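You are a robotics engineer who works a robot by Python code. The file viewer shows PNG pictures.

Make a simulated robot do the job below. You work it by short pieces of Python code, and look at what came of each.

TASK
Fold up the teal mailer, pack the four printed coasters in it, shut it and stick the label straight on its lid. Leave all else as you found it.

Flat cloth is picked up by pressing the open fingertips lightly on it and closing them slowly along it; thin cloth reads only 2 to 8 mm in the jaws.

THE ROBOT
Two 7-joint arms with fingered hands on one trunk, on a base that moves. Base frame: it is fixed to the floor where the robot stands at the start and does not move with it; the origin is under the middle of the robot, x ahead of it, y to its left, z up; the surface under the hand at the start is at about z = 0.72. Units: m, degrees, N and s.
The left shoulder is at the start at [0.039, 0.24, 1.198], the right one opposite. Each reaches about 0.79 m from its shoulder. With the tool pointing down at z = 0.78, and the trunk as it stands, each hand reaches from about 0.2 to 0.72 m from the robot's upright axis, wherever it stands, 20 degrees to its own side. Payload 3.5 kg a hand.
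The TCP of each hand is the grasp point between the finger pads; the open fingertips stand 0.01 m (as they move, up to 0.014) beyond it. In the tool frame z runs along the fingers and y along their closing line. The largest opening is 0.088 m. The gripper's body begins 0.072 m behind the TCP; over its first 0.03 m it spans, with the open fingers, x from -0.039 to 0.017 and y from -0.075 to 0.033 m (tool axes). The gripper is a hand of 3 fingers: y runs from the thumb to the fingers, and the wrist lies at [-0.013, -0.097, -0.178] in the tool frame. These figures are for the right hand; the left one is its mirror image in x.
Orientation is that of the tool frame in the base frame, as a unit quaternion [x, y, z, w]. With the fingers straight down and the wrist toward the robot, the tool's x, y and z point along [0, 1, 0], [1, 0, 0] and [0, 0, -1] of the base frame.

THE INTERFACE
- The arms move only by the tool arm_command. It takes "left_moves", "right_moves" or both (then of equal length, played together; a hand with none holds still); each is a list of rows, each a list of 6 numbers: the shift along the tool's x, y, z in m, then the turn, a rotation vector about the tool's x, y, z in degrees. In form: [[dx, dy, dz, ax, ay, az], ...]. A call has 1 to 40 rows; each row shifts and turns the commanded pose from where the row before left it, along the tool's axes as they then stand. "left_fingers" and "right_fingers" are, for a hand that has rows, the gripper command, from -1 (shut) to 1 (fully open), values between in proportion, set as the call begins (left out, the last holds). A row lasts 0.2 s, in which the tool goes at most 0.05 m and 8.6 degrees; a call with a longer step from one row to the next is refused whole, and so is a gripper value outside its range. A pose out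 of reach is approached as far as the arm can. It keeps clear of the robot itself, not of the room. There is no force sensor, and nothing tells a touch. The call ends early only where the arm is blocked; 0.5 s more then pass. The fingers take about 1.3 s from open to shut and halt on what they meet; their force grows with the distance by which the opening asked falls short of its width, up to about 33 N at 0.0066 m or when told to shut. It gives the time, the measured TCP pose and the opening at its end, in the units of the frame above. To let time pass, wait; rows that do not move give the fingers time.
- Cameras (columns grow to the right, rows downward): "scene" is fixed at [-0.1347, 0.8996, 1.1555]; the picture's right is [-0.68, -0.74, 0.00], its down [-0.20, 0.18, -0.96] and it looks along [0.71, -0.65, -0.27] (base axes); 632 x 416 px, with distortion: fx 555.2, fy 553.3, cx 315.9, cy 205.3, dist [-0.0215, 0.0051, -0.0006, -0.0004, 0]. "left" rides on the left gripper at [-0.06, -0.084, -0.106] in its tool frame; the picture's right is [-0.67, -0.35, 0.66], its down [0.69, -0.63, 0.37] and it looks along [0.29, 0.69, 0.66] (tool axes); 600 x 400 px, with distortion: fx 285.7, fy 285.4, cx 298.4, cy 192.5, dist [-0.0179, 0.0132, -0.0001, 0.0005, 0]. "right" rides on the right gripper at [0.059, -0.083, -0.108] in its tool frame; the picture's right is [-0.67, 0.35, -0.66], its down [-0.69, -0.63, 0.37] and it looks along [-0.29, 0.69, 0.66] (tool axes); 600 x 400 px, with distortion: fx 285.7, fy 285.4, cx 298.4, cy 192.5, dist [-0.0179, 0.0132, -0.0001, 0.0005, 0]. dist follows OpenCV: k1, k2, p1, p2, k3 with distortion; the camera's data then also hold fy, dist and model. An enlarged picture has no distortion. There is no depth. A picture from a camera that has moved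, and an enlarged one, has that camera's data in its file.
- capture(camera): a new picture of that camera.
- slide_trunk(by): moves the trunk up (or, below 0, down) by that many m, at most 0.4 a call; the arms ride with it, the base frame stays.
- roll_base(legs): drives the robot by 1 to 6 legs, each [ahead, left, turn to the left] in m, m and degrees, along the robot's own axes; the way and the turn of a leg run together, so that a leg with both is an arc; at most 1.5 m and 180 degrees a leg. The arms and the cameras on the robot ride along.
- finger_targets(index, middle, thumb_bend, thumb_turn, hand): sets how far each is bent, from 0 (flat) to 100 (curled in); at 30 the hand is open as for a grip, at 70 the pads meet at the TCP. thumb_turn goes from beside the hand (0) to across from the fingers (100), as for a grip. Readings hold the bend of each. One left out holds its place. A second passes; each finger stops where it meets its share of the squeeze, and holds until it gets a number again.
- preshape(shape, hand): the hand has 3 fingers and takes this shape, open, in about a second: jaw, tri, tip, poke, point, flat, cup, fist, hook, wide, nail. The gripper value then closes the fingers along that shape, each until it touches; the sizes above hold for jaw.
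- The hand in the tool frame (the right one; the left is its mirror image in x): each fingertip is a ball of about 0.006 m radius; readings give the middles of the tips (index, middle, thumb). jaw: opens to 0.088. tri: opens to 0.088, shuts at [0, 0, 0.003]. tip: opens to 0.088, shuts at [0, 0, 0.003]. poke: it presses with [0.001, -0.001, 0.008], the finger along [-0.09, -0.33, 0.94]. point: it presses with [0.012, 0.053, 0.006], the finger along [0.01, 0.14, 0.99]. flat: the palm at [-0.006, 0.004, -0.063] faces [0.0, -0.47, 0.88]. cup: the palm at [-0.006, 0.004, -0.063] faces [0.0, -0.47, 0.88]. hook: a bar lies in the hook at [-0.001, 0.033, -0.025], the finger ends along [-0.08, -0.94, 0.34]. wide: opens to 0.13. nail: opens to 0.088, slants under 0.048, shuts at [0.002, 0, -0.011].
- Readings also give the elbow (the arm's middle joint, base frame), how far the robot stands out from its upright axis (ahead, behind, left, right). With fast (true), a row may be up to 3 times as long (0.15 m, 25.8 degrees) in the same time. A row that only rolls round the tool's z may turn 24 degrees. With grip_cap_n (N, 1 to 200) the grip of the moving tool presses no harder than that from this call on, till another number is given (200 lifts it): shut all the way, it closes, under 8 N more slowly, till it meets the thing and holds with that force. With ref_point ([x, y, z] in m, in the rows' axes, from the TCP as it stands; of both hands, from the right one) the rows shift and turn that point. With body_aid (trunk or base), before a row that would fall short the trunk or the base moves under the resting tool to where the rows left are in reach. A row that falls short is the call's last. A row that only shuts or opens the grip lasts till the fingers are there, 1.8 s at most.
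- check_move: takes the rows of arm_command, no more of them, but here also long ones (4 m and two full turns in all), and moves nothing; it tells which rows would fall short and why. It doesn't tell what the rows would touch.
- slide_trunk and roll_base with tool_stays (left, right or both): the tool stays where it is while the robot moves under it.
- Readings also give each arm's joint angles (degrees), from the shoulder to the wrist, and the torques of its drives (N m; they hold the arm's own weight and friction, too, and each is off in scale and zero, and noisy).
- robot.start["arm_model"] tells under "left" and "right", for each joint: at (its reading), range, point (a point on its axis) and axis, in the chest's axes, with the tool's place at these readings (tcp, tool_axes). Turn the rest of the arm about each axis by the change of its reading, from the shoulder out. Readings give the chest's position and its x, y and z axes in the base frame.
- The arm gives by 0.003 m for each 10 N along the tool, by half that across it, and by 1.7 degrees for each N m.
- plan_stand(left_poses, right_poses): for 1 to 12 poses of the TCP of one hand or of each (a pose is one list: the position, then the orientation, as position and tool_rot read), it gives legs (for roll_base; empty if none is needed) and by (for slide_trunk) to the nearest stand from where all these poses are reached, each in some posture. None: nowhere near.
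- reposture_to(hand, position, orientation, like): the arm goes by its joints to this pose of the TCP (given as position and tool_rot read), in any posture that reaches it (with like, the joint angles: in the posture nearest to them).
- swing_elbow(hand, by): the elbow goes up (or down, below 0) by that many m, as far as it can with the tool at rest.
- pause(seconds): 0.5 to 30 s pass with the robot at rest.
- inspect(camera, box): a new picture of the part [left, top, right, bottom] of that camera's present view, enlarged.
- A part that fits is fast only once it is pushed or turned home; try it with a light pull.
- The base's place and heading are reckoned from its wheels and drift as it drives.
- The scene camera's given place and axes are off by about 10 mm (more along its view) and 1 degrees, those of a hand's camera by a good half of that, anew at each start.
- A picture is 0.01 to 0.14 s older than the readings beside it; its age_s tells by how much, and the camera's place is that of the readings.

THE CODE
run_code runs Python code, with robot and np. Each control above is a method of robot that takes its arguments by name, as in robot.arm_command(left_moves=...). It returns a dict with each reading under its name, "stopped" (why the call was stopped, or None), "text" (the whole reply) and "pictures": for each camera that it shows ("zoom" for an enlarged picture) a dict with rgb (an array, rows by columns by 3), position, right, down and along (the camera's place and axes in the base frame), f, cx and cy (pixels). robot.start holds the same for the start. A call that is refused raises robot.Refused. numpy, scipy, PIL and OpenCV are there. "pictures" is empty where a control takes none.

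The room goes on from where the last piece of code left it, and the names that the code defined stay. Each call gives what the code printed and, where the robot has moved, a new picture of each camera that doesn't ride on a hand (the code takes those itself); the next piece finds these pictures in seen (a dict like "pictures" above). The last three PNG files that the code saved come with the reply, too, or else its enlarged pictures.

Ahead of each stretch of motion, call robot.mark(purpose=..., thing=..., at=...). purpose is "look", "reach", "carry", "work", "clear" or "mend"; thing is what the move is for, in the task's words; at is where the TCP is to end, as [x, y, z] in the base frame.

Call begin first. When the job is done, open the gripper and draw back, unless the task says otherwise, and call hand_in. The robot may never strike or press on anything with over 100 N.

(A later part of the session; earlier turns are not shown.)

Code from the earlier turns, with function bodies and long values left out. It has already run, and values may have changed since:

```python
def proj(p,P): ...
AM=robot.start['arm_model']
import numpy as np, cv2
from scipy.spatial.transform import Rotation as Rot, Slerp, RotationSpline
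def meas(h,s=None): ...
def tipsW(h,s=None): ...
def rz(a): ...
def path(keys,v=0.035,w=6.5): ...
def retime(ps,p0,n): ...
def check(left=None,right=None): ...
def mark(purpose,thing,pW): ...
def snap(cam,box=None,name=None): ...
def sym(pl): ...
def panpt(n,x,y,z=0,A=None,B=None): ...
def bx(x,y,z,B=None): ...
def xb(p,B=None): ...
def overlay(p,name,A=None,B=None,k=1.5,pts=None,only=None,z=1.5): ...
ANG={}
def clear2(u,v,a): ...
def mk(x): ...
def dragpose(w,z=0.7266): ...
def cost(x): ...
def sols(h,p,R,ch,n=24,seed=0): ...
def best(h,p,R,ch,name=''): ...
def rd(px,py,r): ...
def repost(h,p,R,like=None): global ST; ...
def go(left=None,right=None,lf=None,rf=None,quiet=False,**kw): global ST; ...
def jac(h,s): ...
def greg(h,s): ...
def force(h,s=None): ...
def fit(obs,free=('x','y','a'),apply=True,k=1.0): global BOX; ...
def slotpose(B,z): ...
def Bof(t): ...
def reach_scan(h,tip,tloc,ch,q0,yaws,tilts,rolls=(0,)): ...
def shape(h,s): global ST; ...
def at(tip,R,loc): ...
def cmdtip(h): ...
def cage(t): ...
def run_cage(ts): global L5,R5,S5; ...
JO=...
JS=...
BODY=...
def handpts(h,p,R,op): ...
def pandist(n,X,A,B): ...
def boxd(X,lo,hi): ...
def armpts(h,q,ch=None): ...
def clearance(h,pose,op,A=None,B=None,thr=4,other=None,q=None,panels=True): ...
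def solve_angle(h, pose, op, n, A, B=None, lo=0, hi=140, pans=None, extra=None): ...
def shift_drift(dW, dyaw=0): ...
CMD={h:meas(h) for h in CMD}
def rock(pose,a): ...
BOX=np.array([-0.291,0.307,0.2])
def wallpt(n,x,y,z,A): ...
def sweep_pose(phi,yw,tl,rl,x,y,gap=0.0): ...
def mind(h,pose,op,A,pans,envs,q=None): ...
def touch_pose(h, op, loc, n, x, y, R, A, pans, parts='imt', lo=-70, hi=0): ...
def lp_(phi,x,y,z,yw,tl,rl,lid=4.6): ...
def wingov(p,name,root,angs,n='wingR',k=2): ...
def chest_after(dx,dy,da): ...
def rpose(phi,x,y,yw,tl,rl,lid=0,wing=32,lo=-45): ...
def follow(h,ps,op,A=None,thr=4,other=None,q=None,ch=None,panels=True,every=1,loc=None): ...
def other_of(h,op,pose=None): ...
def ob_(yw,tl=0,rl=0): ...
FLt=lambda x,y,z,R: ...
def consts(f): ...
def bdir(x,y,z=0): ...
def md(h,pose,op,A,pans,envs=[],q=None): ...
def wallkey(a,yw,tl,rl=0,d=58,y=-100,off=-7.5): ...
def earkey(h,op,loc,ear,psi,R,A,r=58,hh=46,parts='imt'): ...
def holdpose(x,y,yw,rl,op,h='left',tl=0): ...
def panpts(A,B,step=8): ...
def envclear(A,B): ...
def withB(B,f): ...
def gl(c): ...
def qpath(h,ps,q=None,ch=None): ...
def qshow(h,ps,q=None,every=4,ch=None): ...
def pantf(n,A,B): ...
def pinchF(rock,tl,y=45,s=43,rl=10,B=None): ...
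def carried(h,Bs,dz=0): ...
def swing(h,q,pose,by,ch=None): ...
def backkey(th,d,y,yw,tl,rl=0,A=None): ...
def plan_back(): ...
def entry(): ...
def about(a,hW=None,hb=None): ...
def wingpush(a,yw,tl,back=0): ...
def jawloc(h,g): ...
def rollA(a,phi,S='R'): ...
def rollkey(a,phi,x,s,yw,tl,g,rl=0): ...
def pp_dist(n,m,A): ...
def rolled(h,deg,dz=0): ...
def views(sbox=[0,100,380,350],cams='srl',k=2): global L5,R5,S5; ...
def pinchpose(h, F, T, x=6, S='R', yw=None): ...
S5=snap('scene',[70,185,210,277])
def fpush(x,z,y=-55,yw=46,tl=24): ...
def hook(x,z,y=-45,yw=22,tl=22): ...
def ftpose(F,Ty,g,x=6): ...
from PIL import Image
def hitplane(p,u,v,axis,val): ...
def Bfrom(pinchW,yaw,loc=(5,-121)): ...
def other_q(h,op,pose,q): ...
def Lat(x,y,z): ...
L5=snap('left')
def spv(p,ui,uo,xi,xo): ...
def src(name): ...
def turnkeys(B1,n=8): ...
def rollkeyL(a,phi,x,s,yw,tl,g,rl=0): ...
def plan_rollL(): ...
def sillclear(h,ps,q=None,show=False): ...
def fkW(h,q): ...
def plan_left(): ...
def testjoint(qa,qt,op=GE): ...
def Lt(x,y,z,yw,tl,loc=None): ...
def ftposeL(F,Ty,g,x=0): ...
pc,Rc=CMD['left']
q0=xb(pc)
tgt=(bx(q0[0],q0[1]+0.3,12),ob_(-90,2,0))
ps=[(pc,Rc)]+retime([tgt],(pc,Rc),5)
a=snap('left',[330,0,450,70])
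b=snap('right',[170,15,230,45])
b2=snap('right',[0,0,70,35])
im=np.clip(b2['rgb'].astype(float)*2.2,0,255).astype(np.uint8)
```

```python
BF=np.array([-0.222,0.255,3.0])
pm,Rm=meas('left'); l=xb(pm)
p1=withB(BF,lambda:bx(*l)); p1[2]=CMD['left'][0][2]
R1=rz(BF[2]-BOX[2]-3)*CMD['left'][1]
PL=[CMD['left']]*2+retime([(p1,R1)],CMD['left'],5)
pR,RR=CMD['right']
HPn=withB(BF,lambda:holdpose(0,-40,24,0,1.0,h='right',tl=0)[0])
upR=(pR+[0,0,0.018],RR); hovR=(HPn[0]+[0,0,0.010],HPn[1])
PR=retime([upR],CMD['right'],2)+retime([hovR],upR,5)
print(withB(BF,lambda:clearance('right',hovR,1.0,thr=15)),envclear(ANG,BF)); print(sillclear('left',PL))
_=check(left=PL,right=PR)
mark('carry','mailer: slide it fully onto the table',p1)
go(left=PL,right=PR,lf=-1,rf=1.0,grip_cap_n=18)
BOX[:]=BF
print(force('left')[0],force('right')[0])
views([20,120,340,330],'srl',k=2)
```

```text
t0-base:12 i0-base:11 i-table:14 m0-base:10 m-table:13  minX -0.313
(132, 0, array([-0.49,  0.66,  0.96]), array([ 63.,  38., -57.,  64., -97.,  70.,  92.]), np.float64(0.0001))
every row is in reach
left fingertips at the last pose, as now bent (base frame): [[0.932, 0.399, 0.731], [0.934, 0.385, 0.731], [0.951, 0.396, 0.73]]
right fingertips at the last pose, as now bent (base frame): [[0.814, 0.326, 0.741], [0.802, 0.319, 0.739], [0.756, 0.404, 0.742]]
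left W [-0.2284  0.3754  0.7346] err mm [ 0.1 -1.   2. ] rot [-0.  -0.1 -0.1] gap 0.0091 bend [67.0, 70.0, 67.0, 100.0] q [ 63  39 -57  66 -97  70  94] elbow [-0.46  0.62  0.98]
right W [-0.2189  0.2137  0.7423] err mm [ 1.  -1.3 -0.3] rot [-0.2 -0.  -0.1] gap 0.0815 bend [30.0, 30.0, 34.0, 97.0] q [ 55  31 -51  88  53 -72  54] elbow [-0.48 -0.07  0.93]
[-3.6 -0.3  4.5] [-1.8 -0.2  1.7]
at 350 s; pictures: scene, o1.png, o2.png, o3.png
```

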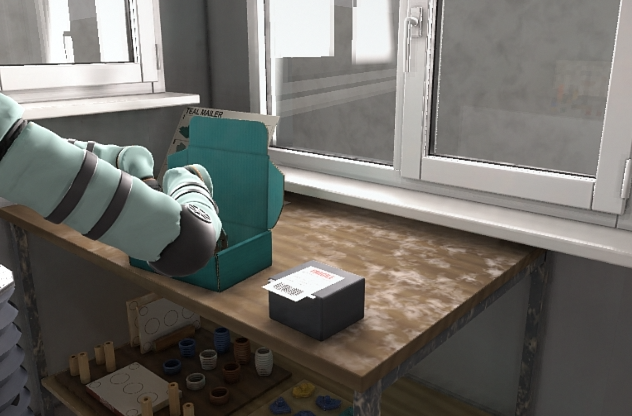

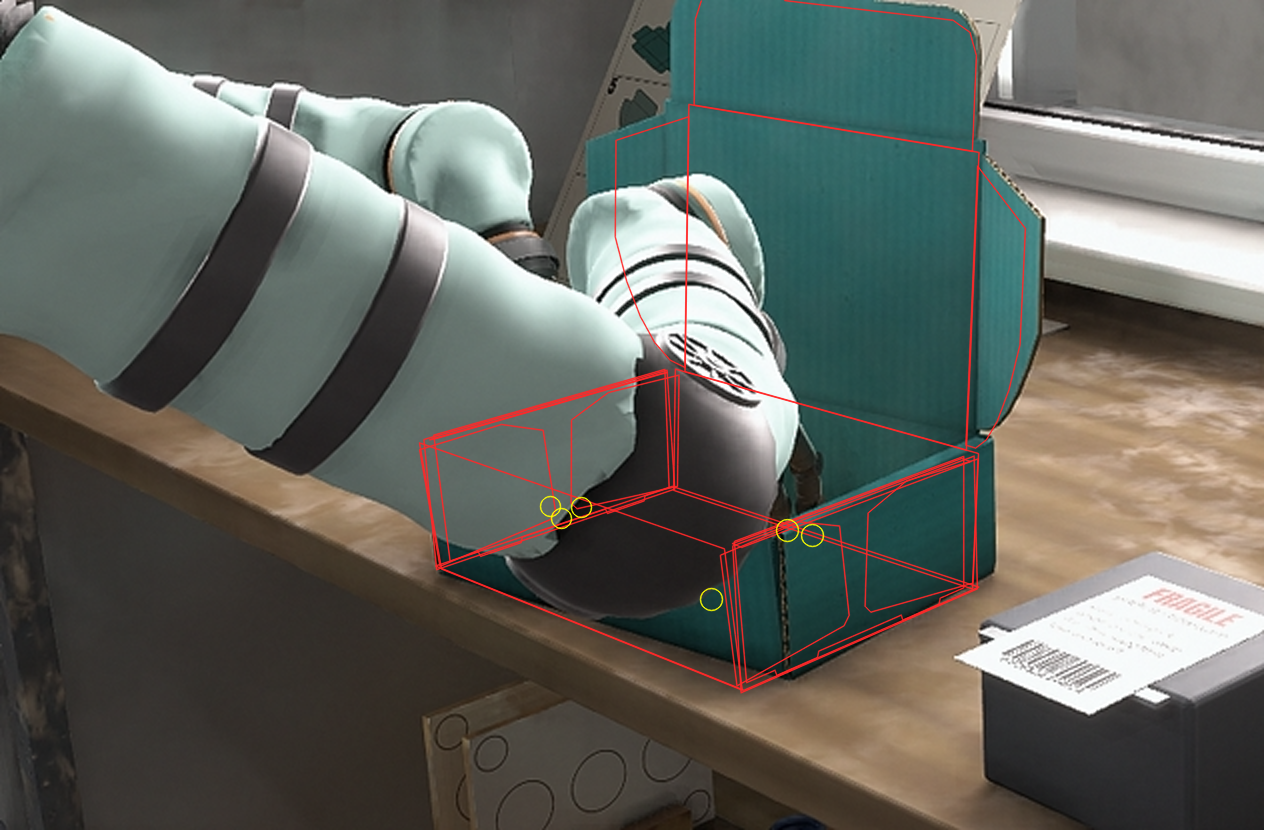

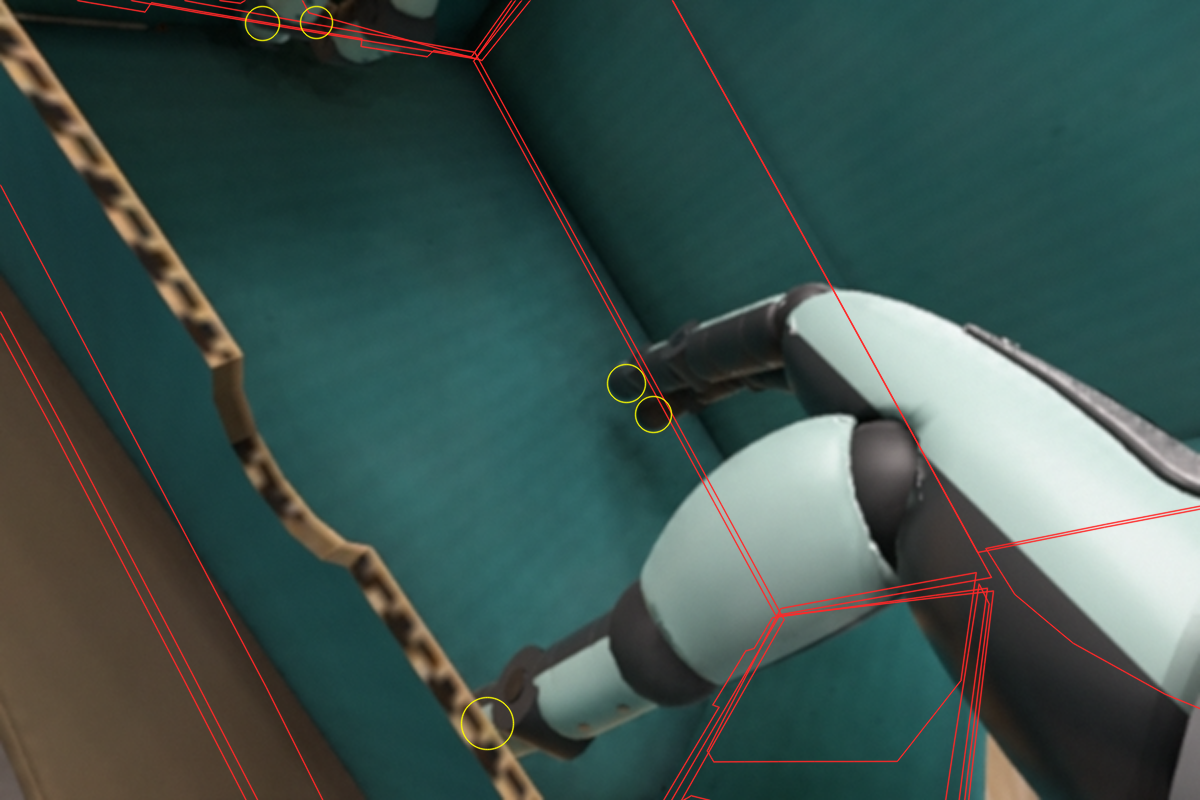

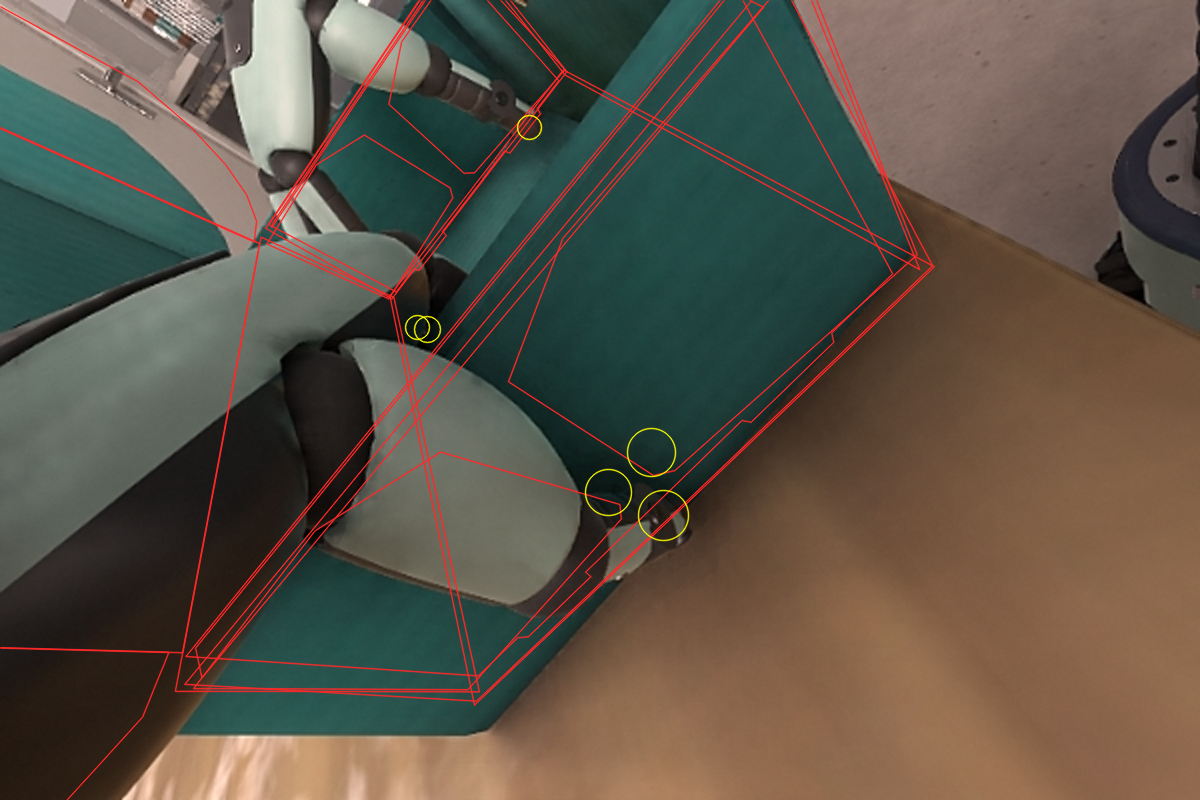

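```python
fit([(S5,'base',(-80,-124.5,-1),(790,678)),(S5,'base',(80,-124.5,-1),(994,574)),(S5,'base',(-80,124,-1),(438,572)),(L5,'base',(-80,124,-1),(930,263)),(L5,'base',(80,124,-1),(486,732))],free=('x','y','a'),k=2)
overlay(S5,'o1.png',k=2)
b2=snap('right',[0,0,110,45]); im=np.clip(b2['rgb'].astype(float)*2.2,0,255).astype(np.uint8); Image.fromarray(im).save('z3.png')
print([xb(t).round(1) for t in tipsW('left')],[xb(t).round(1) for t in tipsW('right')],envclear(ANG,BOX))
```

```text
{'x': -211.8, 'y': 257.4, 'a': 8.2} res mm [[-1.2, 2.4], [0.7, 0.5], [0.5, 0.4], [-1.7, -1.0], [1.4, 2.1]]
[array([ -7.5, 110.3,  11.4]), array([  7.1, 110.2,  13.5]), array([ -0.6, 126.6,  13.1])] [array([ 32.2, -21.5,  19.3]), array([ 37.2, -34.7,  17.8]), array([-61.1, -57.9,  21.1])]  minX -0.313
at 352 s; pictures: o1.png, z3.png
```

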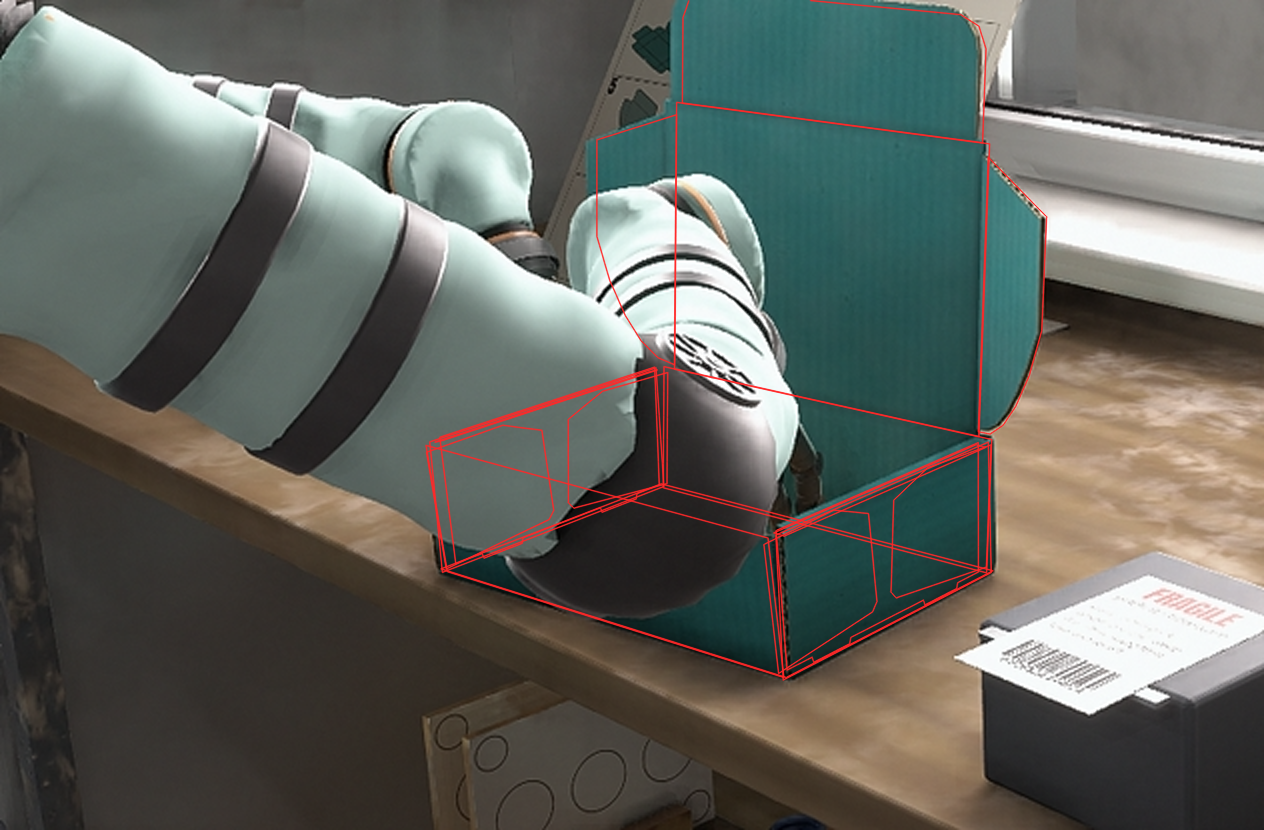

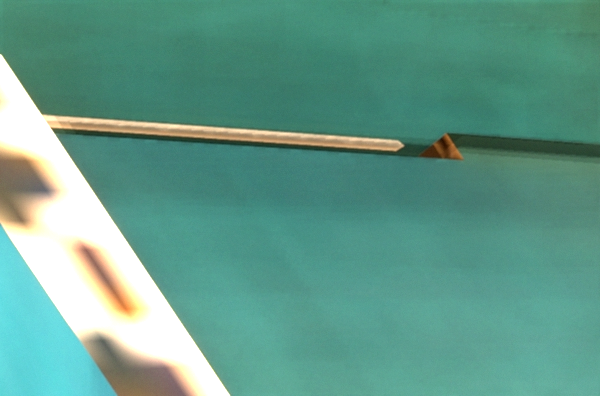

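```python
pc,Rc=CMD['left']
mark('clear','mailer: left side wall',pc+[0,0,0.006])
Rl=ob_(-92,2,0)
go(left=[(pc,Rc),(pc+[0,0,0.002],rz(2)*Rc),(pc+[0,0,0.005],rz(4)*Rc)],lf=-0.45)
print([xb(t).round(1) for t in tipsW('left')])
b2=snap('right',[0,0,260,70]); im=np.clip(b2['rgb'].astype(float)*2.0,0,255).astype(np.uint8); Image.fromarray(im).resize((1200,792),Image.LANCZOS).save('z3.png')
b3=snap('right',[0,0,110,45]); im=np.clip(b3['rgb'].astype(float)*2.2,0,255).astype(np.uint8); Image.fromarray(im).save('z2.png')
```

```text
left W [-0.2285  0.3766  0.7379] err mm [0.1 0.2 0.3] rot [ 0.1  0.2 -0. ] gap 0.026 bend [59.0, 60.0, 58.0, 100.0] q [ 62  41 -56  70 -99  67 101] elbow [-0.46  0.64  0.97]
right W [-0.2186  0.2139  0.7421] err mm [ 1.3 -1.2 -0.5] rot [-0.2  0.1  0. ] gap 0.0815 bend [30.0, 30.0, 34.0, 97.0] q [ 55  31 -51  89  53 -72  54] elbow [-0.48 -0.07  0.93]
[array([ -5.9, 102.6,  15.1]), array([  8.8, 102.7,  14.8]), array([  2. , 138. ,  14.8])]
at 356 s; pictures: scene, z3.png, z2.png
```

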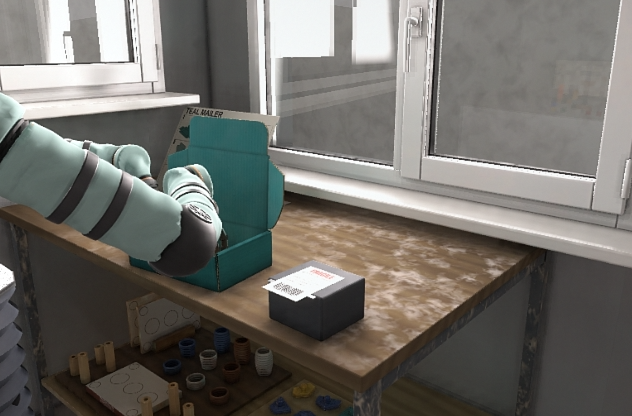

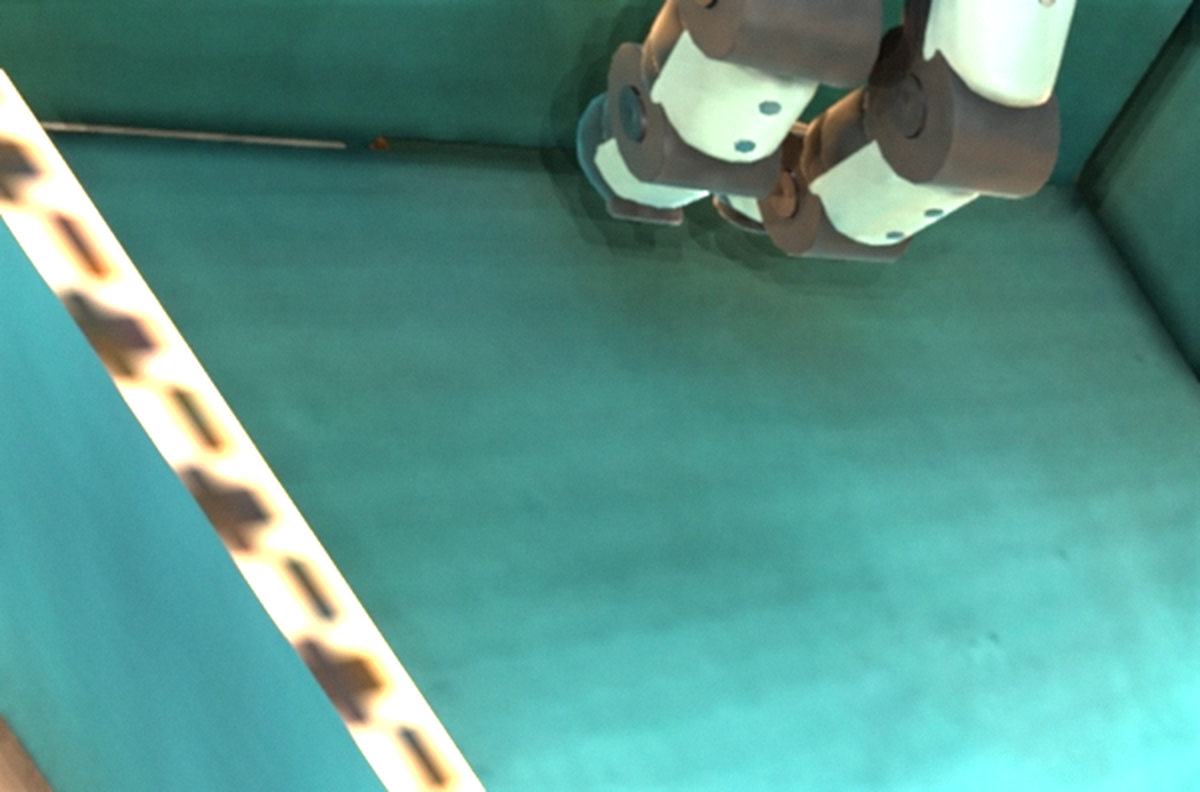

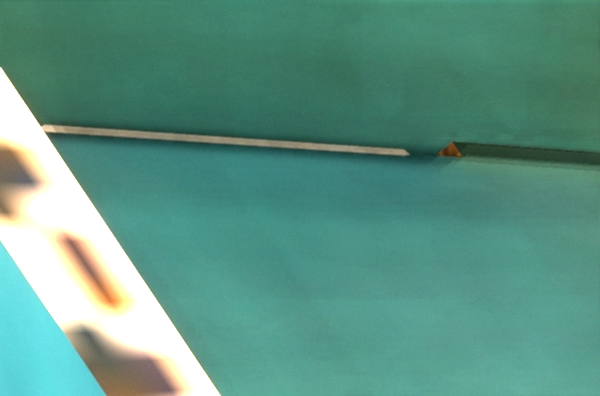

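```python
pm,Rm=meas('left'); tl_=tipsW('left'); floc=Rm.inv().apply((tl_[0]+tl_[1])/2-pm); print(floc)
def Lf(x,y,z,tl=9): return at(bx(x,y,z),ob_(-90,tl,0),floc)
K=[CMD['left'],Lf(1,102.5,60,3),Lf(1,105,90,7),Lf(1,116,96,9),Lf(1,118.4,87)]
P=path(K,v=[0.025,0.02,0.012,0.009])+[Lf(1,118.4,82),Lf(1,118.4,77),Lf(1,118.4,72),Lf(1,118.4,68)]
follow('left',P[:-4],-0.45,loc=floc,thr=8,other=other_of('right',1.0))
f0=force('left')[0]
mark('work','mailer: press the top of its left side wall down until the tabs click',Lf(1,118.4,82)[0])
go(left=P)
print(force('left')[0],[xb(t).round(1) for t in tipsW('left')])
b3=snap('right',[0,0,110,45]); im=np.clip(b3['rgb'].astype(float)*2.2,0,255).astype(np.uint8); Image.fromarray(im).save('z2.png')
b2=snap('right',[150,0,260,55]); im=np.clip(b2['rgb'].astype(float)*2.2,0,255).astype(np.uint8); Image.fromarray(im).save('z3.png')
views(cams='l',k=2)
```

```text
[0.00225 0.0175  0.0029 ]
0 [  1 102  40] [  63   43  -56   75 -100   66  107]  i0-inL:7 m0-inL:8
1 [  1 102  60] [  63   45  -55   78 -100   66  111]  i0-inL:7 m0-inL:7
2 [  1 103  78] [ 63  47 -53  80 -99  67 111]  i0-spL:8 i0-inL:7 m0-inL:7
3 [  1 105  90] [ 62  48 -51  81 -97  67 110]  
4 [  1 111  94] [ 61  49 -50  82 -96  67 108]  
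5 [  1 116  96] [ 61  50 -49  82 -95  67 107]  
6 [  1 118  94] [ 60  50 -49  82 -95  67 107]  
7 [  1 118  87] [ 60  49 -49  81 -95  67 106]  i0-sideL:7 i0-spL:3 i0-inL:5 m0-sideL:7 m0-spL:3 m0-inL:4
left W [-0.2321  0.3907  0.8022] err mm [ 0.3 -1.3 13.5] rot [-1.2 -0.4 -0.1] gap 0.0266 bend [60.0, 60.0, 58.0, 100.0] q [ 59  48 -49  80 -93  66 105] elbow [-0.48  0.67  0.99]
right W [-0.2201  0.2132  0.7424] err mm [-0.2 -1.9 -0.2] rot [-0.2 -0.   0. ] gap 0.0815 bend [30.0, 30.0, 34.0, 97.0] q [ 55  31 -51  88  53 -72  54] elbow [-0.48 -0.06  0.93]
[ 1.   2.  30.4] [array([ -6.3, 116.5,  82.1]), array([  7.6, 116.1,  83.9]), array([ -0.9, 152. ,  76.6])]
at 359 s; pictures: scene, z2.png, z3.png, o3.png
```

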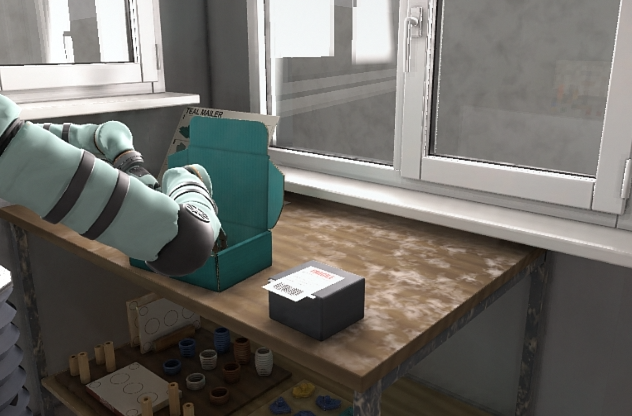

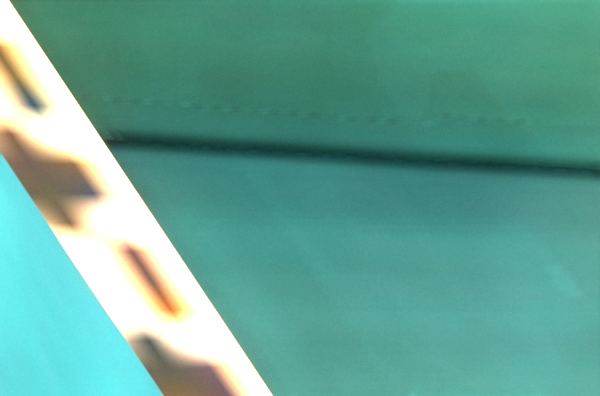

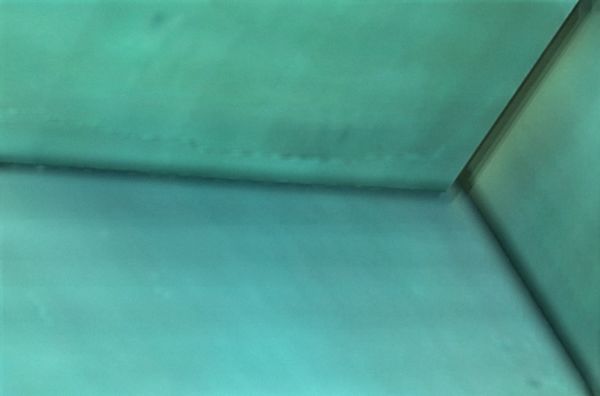

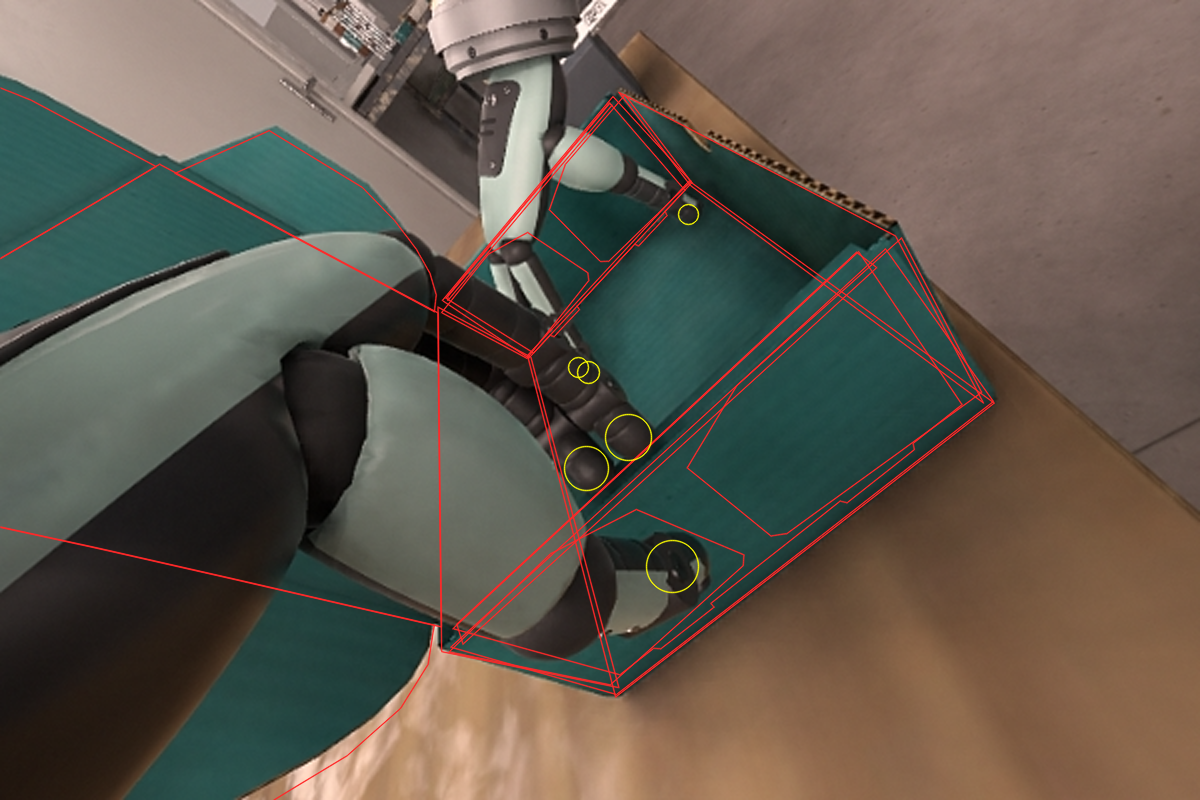

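```python
P=[Lf(1,118.4,76),Lf(1,120,88),Lf(3,130,102,14)]
mark('clear','mailer: left side wall',P[-1][0])
go(left=P)
ANG.update(spL=88,inL=92)
b3=snap('right',[0,0,110,45]); im=np.clip(b3['rgb'].astype(float)*2.2,0,255).astype(np.uint8); Image.fromarray(im).save('z2.png')
L5=snap('left')
u=proj(L5,bx(-42,-115,3)); print(u)
a=snap('left',[u[0]-75,u[1]-20,u[0]+35,u[1]+70]); im=np.clip(a['rgb'].astype(float)*1.8,0,255).astype(np.uint8); Image.fromarray(im).resize((1200,792),Image.LANCZOS).save('z1.png')
```

```text
left W [-0.2336  0.4034  0.8225] err mm [-1.4 -0.2  1.3] rot [ 0.2  0.1 -0. ] gap 0.0246 bend [58.0, 58.0, 58.0, 100.0] q [ 57  51 -46  82 -90  67 102] elbow [-0.49  0.68  0.99]
right W [-0.2177  0.2138  0.743 ] err mm [ 2.2 -1.3  0.4] rot [-0.2 -0.  -0.1] gap 0.0815 bend [30.0, 30.0, 34.0, 97.0] q [ 55  31 -51  89  53 -72  54] elbow [-0.48 -0.07  0.93]
[341.13911379 127.91587956]
at 361 s; pictures: scene, z2.png, z1.png
```

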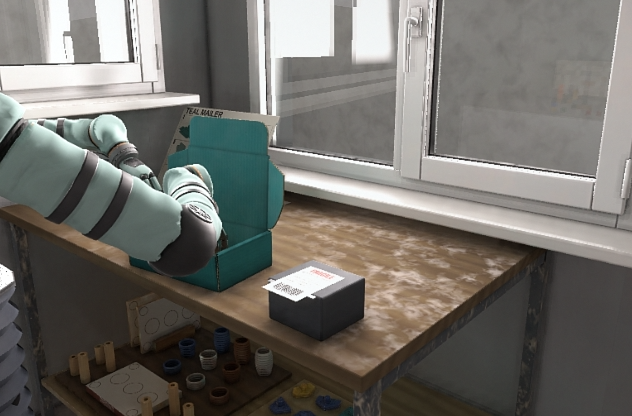

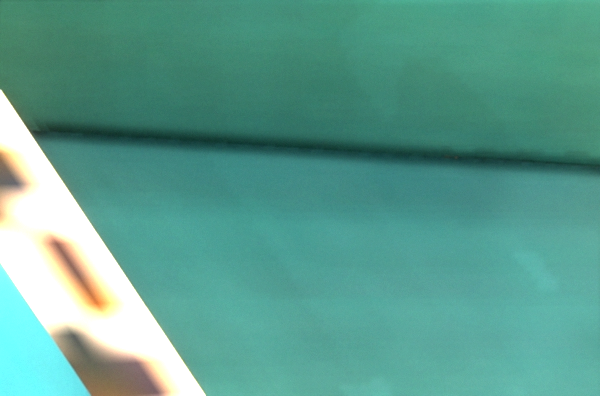

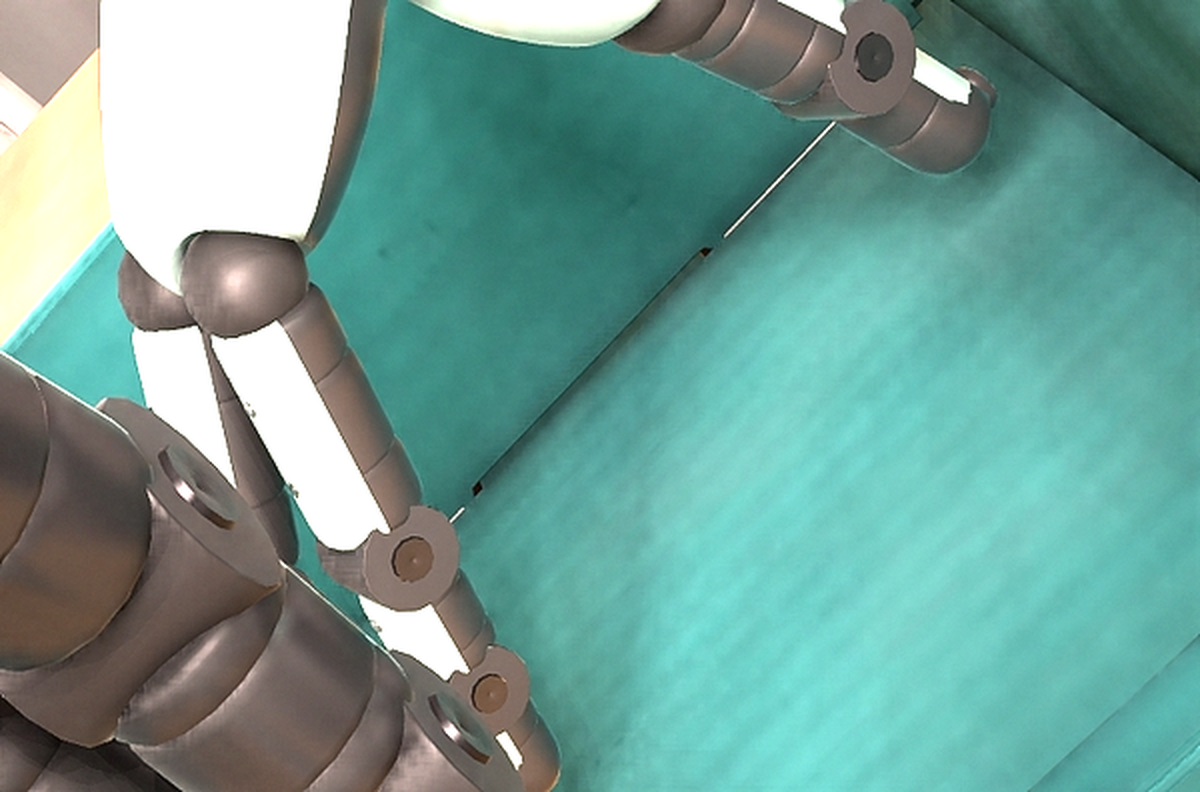

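```python
print(JO,JS,BODY)
def tuckpose(A,phi=40,r=45,y=72,lead=0,back=0,h='left'):
    A2=dict(A); p=panpt('tuck',307+r,y,0,A)
    A2['tuck']=A.get('tuck',0)+lead
    Rt=pantf('tuck',A2,BOX)[0]; sg=1 if h=='left' else -1
    ty=Rt.apply([0,0,-1.]); tz=Rt.apply([-np.sin(np.radians(phi)),-sg*np.cos(np.radians(phi)),0]); R=Rot.from_matrix(np.c_[np.cross(ty,tz),ty,tz])
    return (p-tz*(0.003+back/1000),R)
def wingpose(A,g,u=62,d=48,gam=0,pit=12,h='left',m=-7.5):
    sg=1 if h=='left' else -1; n='wingL' if h=='left' else 'wingR'
    tz=np.array([np.sin(np.radians(gam)),-sg*np.cos(np.radians(gam)),0]); ty=np.array([np.cos(np.radians(gam)),sg*np.sin(np.radians(gam)),0])
    tz=tz*np.cos(np.radians(pit))+np.array([0,0,-np.sin(np.radians(pit))])
    R=rz(BOX[2])*Rot.from_matrix(np.c_[np.cross(ty,tz),ty,tz])
    return at(panpt(n,152.5+u,sg*(111.5+d),m,A),R,jawloc(h,g)[1])
HP=holdpose(4,-46,28,0,1.0,h='right',tl=0)[0]
qr=qpath('right',[HP])[-1][0]; oth=other_q('right',1.0,HP,qr); print(clearance('right',HP,1.0,thr=15))
TT=[(0,0,0),(8,6,8),(9,25,12),(6,50,12),(3,75,12),(0,96,12)]
AT=[dict(ANG,lid=l,tuck=t) for l,t,_ in TT]
KT=[tuckpose(A_,lead=ld) for A_,(_,_,ld) in zip(AT,TT)]
preT=tuckpose(AT[0],back=62)
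K0=[CMD['left'],(bx(20,175,180),ob_(-75,35,0)),preT,KT[0]]
P0=path(K0,v=[0.035,0.03,0.02]); print(len(P0))
q_=follow('left',P0,-0.2,thr=10,other=oth,every=2)
q2=follow('left',KT,-0.9,A=AT,q=q_,thr=12,other=oth)
print(sillclear('left',P0+path(KT),show=True))
```

```text
{'t': [(0, -50, 1, 6), (1, -45, -17, 7), (4, -36, -45, 9), (7, -29, -64, 13), (9, -24, -80, 13)], 'i': [(5, 49, 2, 6), (7, 44, -12, 6.5), (8, 37, -32, 7), (10, 25, -67, 8)], 'm': [(-9, 50, 3, 6), (-9, 53, -14, 6.5), (-9, 53, -35, 7), (-9, 25, -67, 8)]} {'t': [(0, -7, 3, 6), (1, -13, -15, 7), (4, -21, -43, 9), (7, -23, -63, 13), (9, -24, -80, 13)], 'i': [(5, 6, 3, 6), (6, 13, -10, 6.5), (8, 24, -29, 7), (10, 25, -67, 8)], 'm': [(-9, 6, 3, 6), (-9, 17, -9, 6.5), (-9, 32, -26, 7), (-9, 25, -67, 8)]} {'palm': [(0, 20, -74, 14), (-6, -12, -98, 22), (-13, -30, -108, 24)], 'wrist': [(-13, -62, -140, 42), (-13, -97, -178, 45)], 'cam': [(59, -83, -108, 16), (30, -80, -130, 10)]}
t0-base:2 t-table:5 i0-base:1 i-table:4 m0-base:0 m-table:3
23
0 [  5 157 123] [ 53  53 -39  85 -85  63 101]  
2 [ 15 173 164] [ 45  54 -29  89 -77  57 102]  
4 [ 25 174 193] [ 44  56 -26  93 -78  49 115]  
6 [ 38 171 220] [ 47  59 -29  96 -83  42 137]  
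8 [ 52 165 244] [ 53  63 -33  97 -92  37 165]  
10 [ 68 159 267] [  48   36   -2   96 -135   76  172]  
12 [ 83 151 286] [  54   20   11   93 -161   98  172]  
14 [ 96 142 301] [  59   17   14   90 -164  105  172] ERR 0.056 
16 [105 132 311] [  62   16   15   87 -164  107  172] ERR 0.099 
18 [109 122 314] [  64   15   15   85 -164  107  172] ERR 0.118 
20 [108 102 302] [  63   12   14   85 -164  104  172] ERR 0.125 
22 [105  74 275] [  61    7   13   85 -164   99  172] ERR 0.133 
0 [105  74 275] [  61    7   13   85 -164   99  172] ERR 0.133 t0-tuck:2 i0-tuck:1 m0-tuck:1
1 [ 72  74 275] [  48   -1   13  103 -164   85  172] ERR 0.092 t0-tuck:2 i0-tuck:0 m0-tuck:2
2 [ 54  74 269] [  37   -4    8  108 -163   58  171]  t0-tuck:1 i0-tuck:-0 m0-tuck:2
3 [ 48  74 258] [  31   15  -10  103 -128   14  166]  t0-tuck:1 i0-tuck:-0 m0-tuck:2
4 [ 48  74 242] [ 53  46 -60  91 -90 -55 172] ERR 0.048 t0-tuck:1 i0-tuck:-0 m0-tuck:2
5 [ 54  74 227] [ 62  42 -75  74 -90 -82 172] ERR 0.111 t0-tuck:1 i0-tuck:-0 m0-tuck:2
[90, 80, 74, 70, 66, 62, 59, 57, 57, 95, 151, 194, 227, 239, 244, 248, 253, 257, 260, 265, 274, 283, 289, 291, 292, 294, 294, 295, 295, 294, 293, 290, 284, 270, 249, 213, 162, 124, 123, 128, 138, 151]
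(57, 8, array([-0.52,  0.73,  1.02]), array([ 62.,  42., -75.,  74., -90., -82., 172.]), np.float64(0.1332))
at 361 s; pictures: none, as the robot has not moved
```

```python
def track(h,ps,q=None):
    o=qpath(h,ps,q); Q=np.array([x[0] for x in o]); rg=np.array(AM[h]['range'])
    return dict(err=round(max(x[1] for x in o),3),lim=int(np.minimum(Q-rg[:,0],rg[:,1]-Q).min()),q6=(int(Q[:,5].min()),int(Q[:,5].max())),step=int(np.abs(np.diff(Q,axis=0)).max()),q=np.round(Q[-1]).astype(int).tolist())
gW=0.13
def wingkeys(gam,pit,h='left',psis=(0,30,60,90,118),lam=(0,8,10,5,0)):
    n='wingL' if h=='left' else 'wingR'
    As=[dict(ANG,lid=l,**{n:p}) for p,l in zip(psis,lam)]
    return [wingpose(A_,gW,gam=gam,pit=pit,h=h) for A_ in As],As
for gam in (-10,5,20):
    for pit in (0,15,30):
        KW,AW=wingkeys(gam,pit)
        pre_=(KW[0][0]+bdir(10,40),KW[0][1])
        via=(bx(30,200,125),ob_(-80,40,0))
        P=path([CMD['left'],via,pre_]+KW)
        print(gam,pit,track('left',P),np.round(qpath('left',path([CMD['left'],via,pre_]))[-1][0]),sillclear('left',P)[0])
```

```text
-10 0 {'err': np.float64(0.245), 'lim': 0, 'q6': (64, 107), 'step': 13, 'q': [81, 10, -31, 2, -53, 102, 109]} [ 65.  29. -29.  11. -51.  81. 132.] 88
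-10 15 {'err': np.float64(0.0), 'lim': 0, 'q6': (26, 66), 'step': 15, 'q': [53, 44, -45, 72, -49, 27, 172]} [ 58.  40. -33.  40. -56.  59. 150.] 89
-10 30 {'err': np.float64(0.0), 'lim': 0, 'q6': (10, 67), 'step': 18, 'q': [73, 55, -79, 79, -27, 11, 172]} [ 59.  46. -41.  53. -66.  48. 165.] 88
5 0 {'err': np.float64(0.0), 'lim': 8, 'q6': (13, 66), 'step': 12, 'q': [38, 34, -30, 78, -39, 14, 164]} [ 45.  37. -23.  54. -40.  40. 152.] 88
5 15 {'err': np.float64(0.0), 'lim': 0, 'q6': (-4, 66), 'step': 11, 'q': [53, 51, -56, 86, -24, -5, 172]} [ 49.  47. -37.  64. -46.  26. 169.] 83
5 30 {'err': np.float64(0.0), 'lim': 0, 'q6': (-16, 67), 'step': 13, 'q': [76, 58, -85, 92, -4, -17, 172]} [ 67.  60. -72.  72. -26.  11. 172.] 79
20 0 {'err': np.float64(0.0), 'lim': 13, 'q6': (-8, 66), 'step': 9, 'q': [32, 29, -27, 88, -29, -9, 158]} [ 36.  36. -21.  71. -29.  12. 154.] 88
20 15 {'err': np.float64(0.0), 'lim': 2, 'q6': (-30, 66), 'step': 10, 'q': [47, 49, -52, 96, -11, -31, 169]} [ 46.  54. -46.  79. -20.  -5. 169.] 82
20 30 {'err': np.float64(0.0), 'lim': 0, 'q6': (-42, 66), 'step': 15, 'q': [70, 57, -78, 100, 10, -43, 172]} [ 69.  64. -79.  85.  -2. -17. 172.] 62
at 361 s; pictures: none, as the robot has not moved
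```

```python
def sideR_(gam,pit,rho,h='left'):
    sg=1 if h=='left' else -1
    R=Rot.from_matrix(np.c_[np.cross([1,0,0],[0,-sg,0]),[1,0,0],[0,-sg,0]])
    R=Rot.from_euler('y',-rho,degrees=True)*R
    R=Rot.from_euler('x',sg*pit,degrees=True)*R
    return rz(BOX[2]+sg*gam)*R
def wingpose(A,g,u=62,d=48,gam=0,pit=12,rho=30,h='left',m=-7.5):
    sg=1 if h=='left' else -1; n='wingL' if h=='left' else 'wingR'
    return at(panpt(n,152.5+u,sg*(111.5+d),m,A),sideR_(gam,pit,rho,h),jawloc(h,g)[1])
def wingkeys(gam,pit,rho,h='left',psis=(0,30,60,90,118),lam=(0,8,10,5,0),g=0.25):
    n='wingL' if h=='left' else 'wingR'
    As=[dict(ANG,lid=l,**{n:p}) for p,l in zip(psis,lam)]
    return [wingpose(A_,g,gam=gam,pit=pit,rho=rho,h=h) for A_ in As],As
print((rz(-BOX[2])*sideR_(0,15,30)).as_matrix().round(2))
via=(bx(30,200,125),ob_(-85,40,0))
for gam in (-10,0,10):
  for pit in (10,20):
    for rho in (25,40):
        KW,AW=wingkeys(gam,pit,rho)
        pre_=(KW[0][0]+bdir(10,40),KW[0][1])
        P=path([CMD['left'],via,pre_]+KW)
        print(gam,pit,rho,track('left',P),sillclear('left',P)[0])
for phi in (-10,0,15,30):
    TT=[(0,0,25),(10,10,22),(12,30,15),(9,55,12),(5,78,10),(2,96,10)]
    AT=[dict(ANG,lid=l,tuck=t) for l,t,_ in TT]
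    KT=[tuckpose(A_,lead=ld,phi=phi) for A_,(_,_,ld) in zip(AT,TT)]
    preT=tuckpose(AT[0],back=62,lead=25,phi=phi)
    P0=path([CMD['left'],(bx(40,185,180),ob_(-85,45,0)),preT,KT[0]])
    print('tuck',phi,track('left',P0),track('left',P0+path(KT)),sillclear('left',P0+path(KT))[0])
```

```text
[[ 0.5   0.87  0.  ]
 [ 0.22 -0.13 -0.97]
 [-0.84  0.48 -0.26]]
-10 10 25 {'err': np.float64(0.199), 'lim': 0, 'q6': (66, 111), 'step': 16, 'q': [79, 11, -38, 2, -46, 105, 85]} 92
-10 10 40 {'err': np.float64(0.133), 'lim': 0, 'q6': (66, 113), 'step': 17, 'q': [76, 12, -48, 2, -35, 107, 73]} 91
-10 20 25 {'err': np.float64(0.0), 'lim': 19, 'q6': (43, 78), 'step': 19, 'q': [49, 34, -29, 65, -56, 44, 137]} 92
-10 20 40 {'err': np.float64(0.012), 'lim': 0, 'q6': (54, 98), 'step': 36, 'q': [52, 34, -32, 58, -43, 54, 109]} 91
0 10 25 {'err': np.float64(0.0), 'lim': 37, 'q6': (33, 77), 'step': 14, 'q': [41, 30, -22, 70, -47, 34, 132]} 92
0 10 40 {'err': np.float64(0.0), 'lim': 19, 'q6': (47, 82), 'step': 18, 'q': [42, 26, -18, 64, -45, 48, 108]} 91
0 20 25 {'err': np.float64(0.0), 'lim': 25, 'q6': (24, 74), 'step': 13, 'q': [44, 37, -31, 76, -54, 25, 147]} 92
0 20 40 {'err': np.float64(0.0), 'lim': 35, 'q6': (39, 76), 'step': 15, 'q': [43, 31, -23, 70, -52, 39, 120]} 91
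10 10 25 {'err': np.float64(0.0), 'lim': 37, 'q6': (17, 75), 'step': 11, 'q': [36, 29, -22, 80, -43, 17, 134]} 92
10 10 40 {'err': np.float64(0.0), 'lim': 45, 'q6': (32, 76), 'step': 13, 'q': [36, 24, -15, 74, -43, 32, 110]} 92
10 20 25 {'err': np.float64(0.0), 'lim': 16, 'q6': (3, 74), 'step': 11, 'q': [42, 41, -37, 85, -48, 4, 155]} 93
10 20 40 {'err': np.float64(0.0), 'lim': 45, 'q6': (21, 74), 'step': 11, 'q': [38, 32, -24, 80, -50, 22, 126]} 92
tuck -10 {'err': np.float64(0.0), 'lim': 31, 'q6': (33, 74), 'step': 6, 'q': [49, 27, -19, 69, -36, 34, 141]} {'err': np.float64(0.025), 'lim': 3, 'q6': (33, 136), 'step': 14, 'q': [75, 18, -33, 6, -62, 137, 10]} 93
tuck 0 {'err': np.float64(0.0), 'lim': 18, 'q6': (21, 73), 'step': 8, 'q': [50, 34, -26, 76, -41, 21, 153]} {'err': np.float64(0.001), 'lim': 8, 'q6': (21, 127), 'step': 19, 'q': [71, 17, -18, 11, -66, 127, 12]} 93
tuck 15 {'err': np.float64(0.0), 'lim': 1, 'q6': (0, 73), 'step': 12, 'q': [62, 51, -49, 86, -35, 0, 170]} {'err': np.float64(0.0), 'lim': 1, 'q6': (0, 92), 'step': 14, 'q': [50, 12, 2, 50, -65, 93, 33]} 72
tuck 30 {'err': np.float64(0.0), 'lim': 0, 'q6': (-17, 73), 'step': 17, 'q': [86, 61, -82, 93, -14, -17, 172]} {'err': np.float64(0.176), 'lim': 0, 'q6': (-86, 73), 'step': 18, 'q': [67, 44, -83, 71, -90, -87, 172]} 55
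at 361 s; pictures: none, as the robot has not moved
```

```python
phi=8
TT=[(0,0,25),(9,10,22),(11,30,14),(9,55,6),(6,78,0),(4,96,-6)]
AT=[dict(ANG,lid=l,tuck=t) for l,t,_ in TT]
KT=[tuckpose(A_,lead=ld,phi=phi,y=74,r=46) for A_,(_,_,ld) in zip(AT,TT)]
preT=tuckpose(AT[0],back=58,lead=25,phi=phi,y=74,r=46)
P0=path([CMD['left'],(bx(35,165,190),ob_(-85,48,0)),preT,KT[0]],v=[0.035,0.03,0.018])
PT=path(KT,v=0.012,w=6)
print(track('left',P0),track('left',P0+PT),sillclear('left',P0+PT)[0],len(P0),len(PT))
q_=follow('left',P0,-0.1,thr=12,other=oth,every=2)
q2=follow('left',KT,-0.9,A=AT,q=q_,thr=14,other=oth)
_=check(left=P0+PT)
```

```text
{'err': np.float64(0.0), 'lim': 7, 'q6': (10, 71), 'step': 9, 'q': [54, 43, -36, 82, -42, 11, 165]} {'err': np.float64(0.0), 'lim': 7, 'q6': (10, 84), 'step': 9, 'q': [47, 14, -2, 55, -59, 84, 52]} 97 24 15
0 [  7 152 118] [ 54  51 -41  81 -83  67  96]  
2 [ 19 160 151] [ 50  50 -32  78 -73  69  85]  
4 [ 30 165 179] [ 48  48 -26  74 -66  71  80]  
6 [ 40 164 200] [ 47  45 -22  72 -63  71  80]  
8 [ 51 162 219] [ 47  44 -19  72 -59  67  87]  
10 [ 62 159 237] [ 45  42 -17  73 -55  59 100]  
12 [ 73 155 253] [ 44  42 -17  77 -52  48 118]  
14 [ 83 150 266] [ 44  43 -19  81 -49  36 137]  
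16 [ 92 144 276] [ 45  46 -24  84 -47  25 154]  
18 [ 99 138 281] [ 48  49 -29  85 -43  18 163]  
20 [104 127 281] [ 50  48 -31  84 -42  17 164]  
22 [105  95 278] [ 53  45 -34  83 -42  13 164]  
23 [105  77 274] [ 54  43 -36  82 -42  11 165]  
0 [105  77 274] [ 54  43 -36  82 -42  11 165]  t0-tuck:1 i0-tuck:-2 m0-tuck:4
1 [ 65  77 273] [ 42  30 -17  88 -60  22 149]  t0-tuck:1 i0-tuck:-2 m0-tuck:3
2 [ 44  77 266] [ 37  20  -8  87 -62  36 123]  t0-tuck:1 i0-tuck:-1 m0-tuck:3
3 [ 37  77 252] [ 38  14  -2  79 -60  53  95]  t0-tuck:2 i0-tuck:0 m0-tuck:2
4 [ 39  77 238] [ 42  13   0  67 -60  71  71]  t0-tuck:2 i0-tuck:1 m0-tuck:1
5 [ 44  77 225] [ 47  14  -1  55 -61  85  52]  t0-tuck:2 i0-tuck:1 m0-tuck:-0
every row is in reach
left fingertips at the last pose, as now bent (base frame): [[0.906, 0.344, 0.964], [0.912, 0.331, 0.963], [0.91, 0.341, 0.927]]
at 364 s; pictures: scene
```

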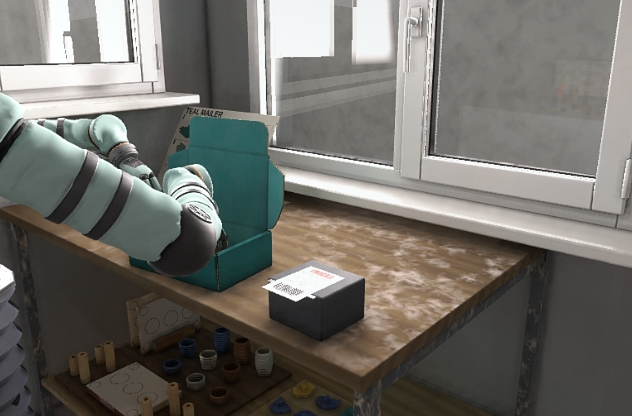

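```python
TT=[(0,0,28),(9,10,22),(11,30,14),(9,55,6),(6,78,0),(4,96,-6)]; phi=5
AT=[dict(ANG,lid=l,tuck=t) for l,t,_ in TT]
KT=[tuckpose(A_,lead=ld,phi=phi,y=74,r=46) for A_,(_,_,ld) in zip(AT,TT)]
preT=tuckpose(AT[0],back=55,lead=28,phi=phi,y=74,r=46)
P0=path([CMD['left'],(bx(35,160,195),ob_(-82,52,0)),preT,KT[0]],v=[0.04,0.035,0.02],w=7.5)
print(len(P0),track('left',P0)); follow('left',P0,-0.1,thr=10,other=oth,every=30)
HPc=(HP[0]-[0,0,0.010],HP[1])
PR=path([CMD['right'],(HP[0]+[0,0,0.003],HP[1]),HPc],v=[0.008,0.005])
mark('reach','mailer: tuck flap, to crease it',KT[0][0])
go(left=P0,right=PR,lf=-0.1,grip_cap_n=200)
print(force('right')[0],[xb(t).round(1) for t in tipsW('left')],[xb(t).round(1) for t in tipsW('right')])
views([60,80,380,310],'sl',k=2)
```

```text
22 {'err': np.float64(0.0), 'lim': 16, 'q6': (17, 67), 'step': 8, 'q': [51, 37, -28, 79, -44, 18, 156]}
0 [  7 151 119] [ 54  51 -40  81 -83  66  96]  
21 [105  77 274] [ 51  37 -28  79 -44  18 156]  
left W [-0.1177  0.3486  0.9935] err mm [ 1.2  0.  -1.1] rot [ 0.1  0.2 -0.2] gap 0.0373 bend [52.0, 52.0, 53.0, 100.0] q [ 51  36 -28  78 -46  19 157] elbow [-0.49  0.63  0.93]
right W [-0.2006  0.2116  0.7311] err mm [ 0.7 -0.8  8.5] rot [ 0.3 -1.3 -0.2] gap 0.0862 bend [30.0, 30.0, 29.0, 97.0] q [ 57  31 -52  80  59 -60  35] elbow [-0.48 -0.06  0.94]
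[-6.9 -3.1 21.4] [array([127.5,  72.5, 286.4]), array([132.5,  73.8, 273.9]), array([ 82.5,  74. , 262.9])] [array([ 46.1, -19.2,   9.3]), array([ 53.2, -31.5,   9. ]), array([-40.1, -70. ,   8.7])]
at 369 s; pictures: scene, o1.png, o3.png
```

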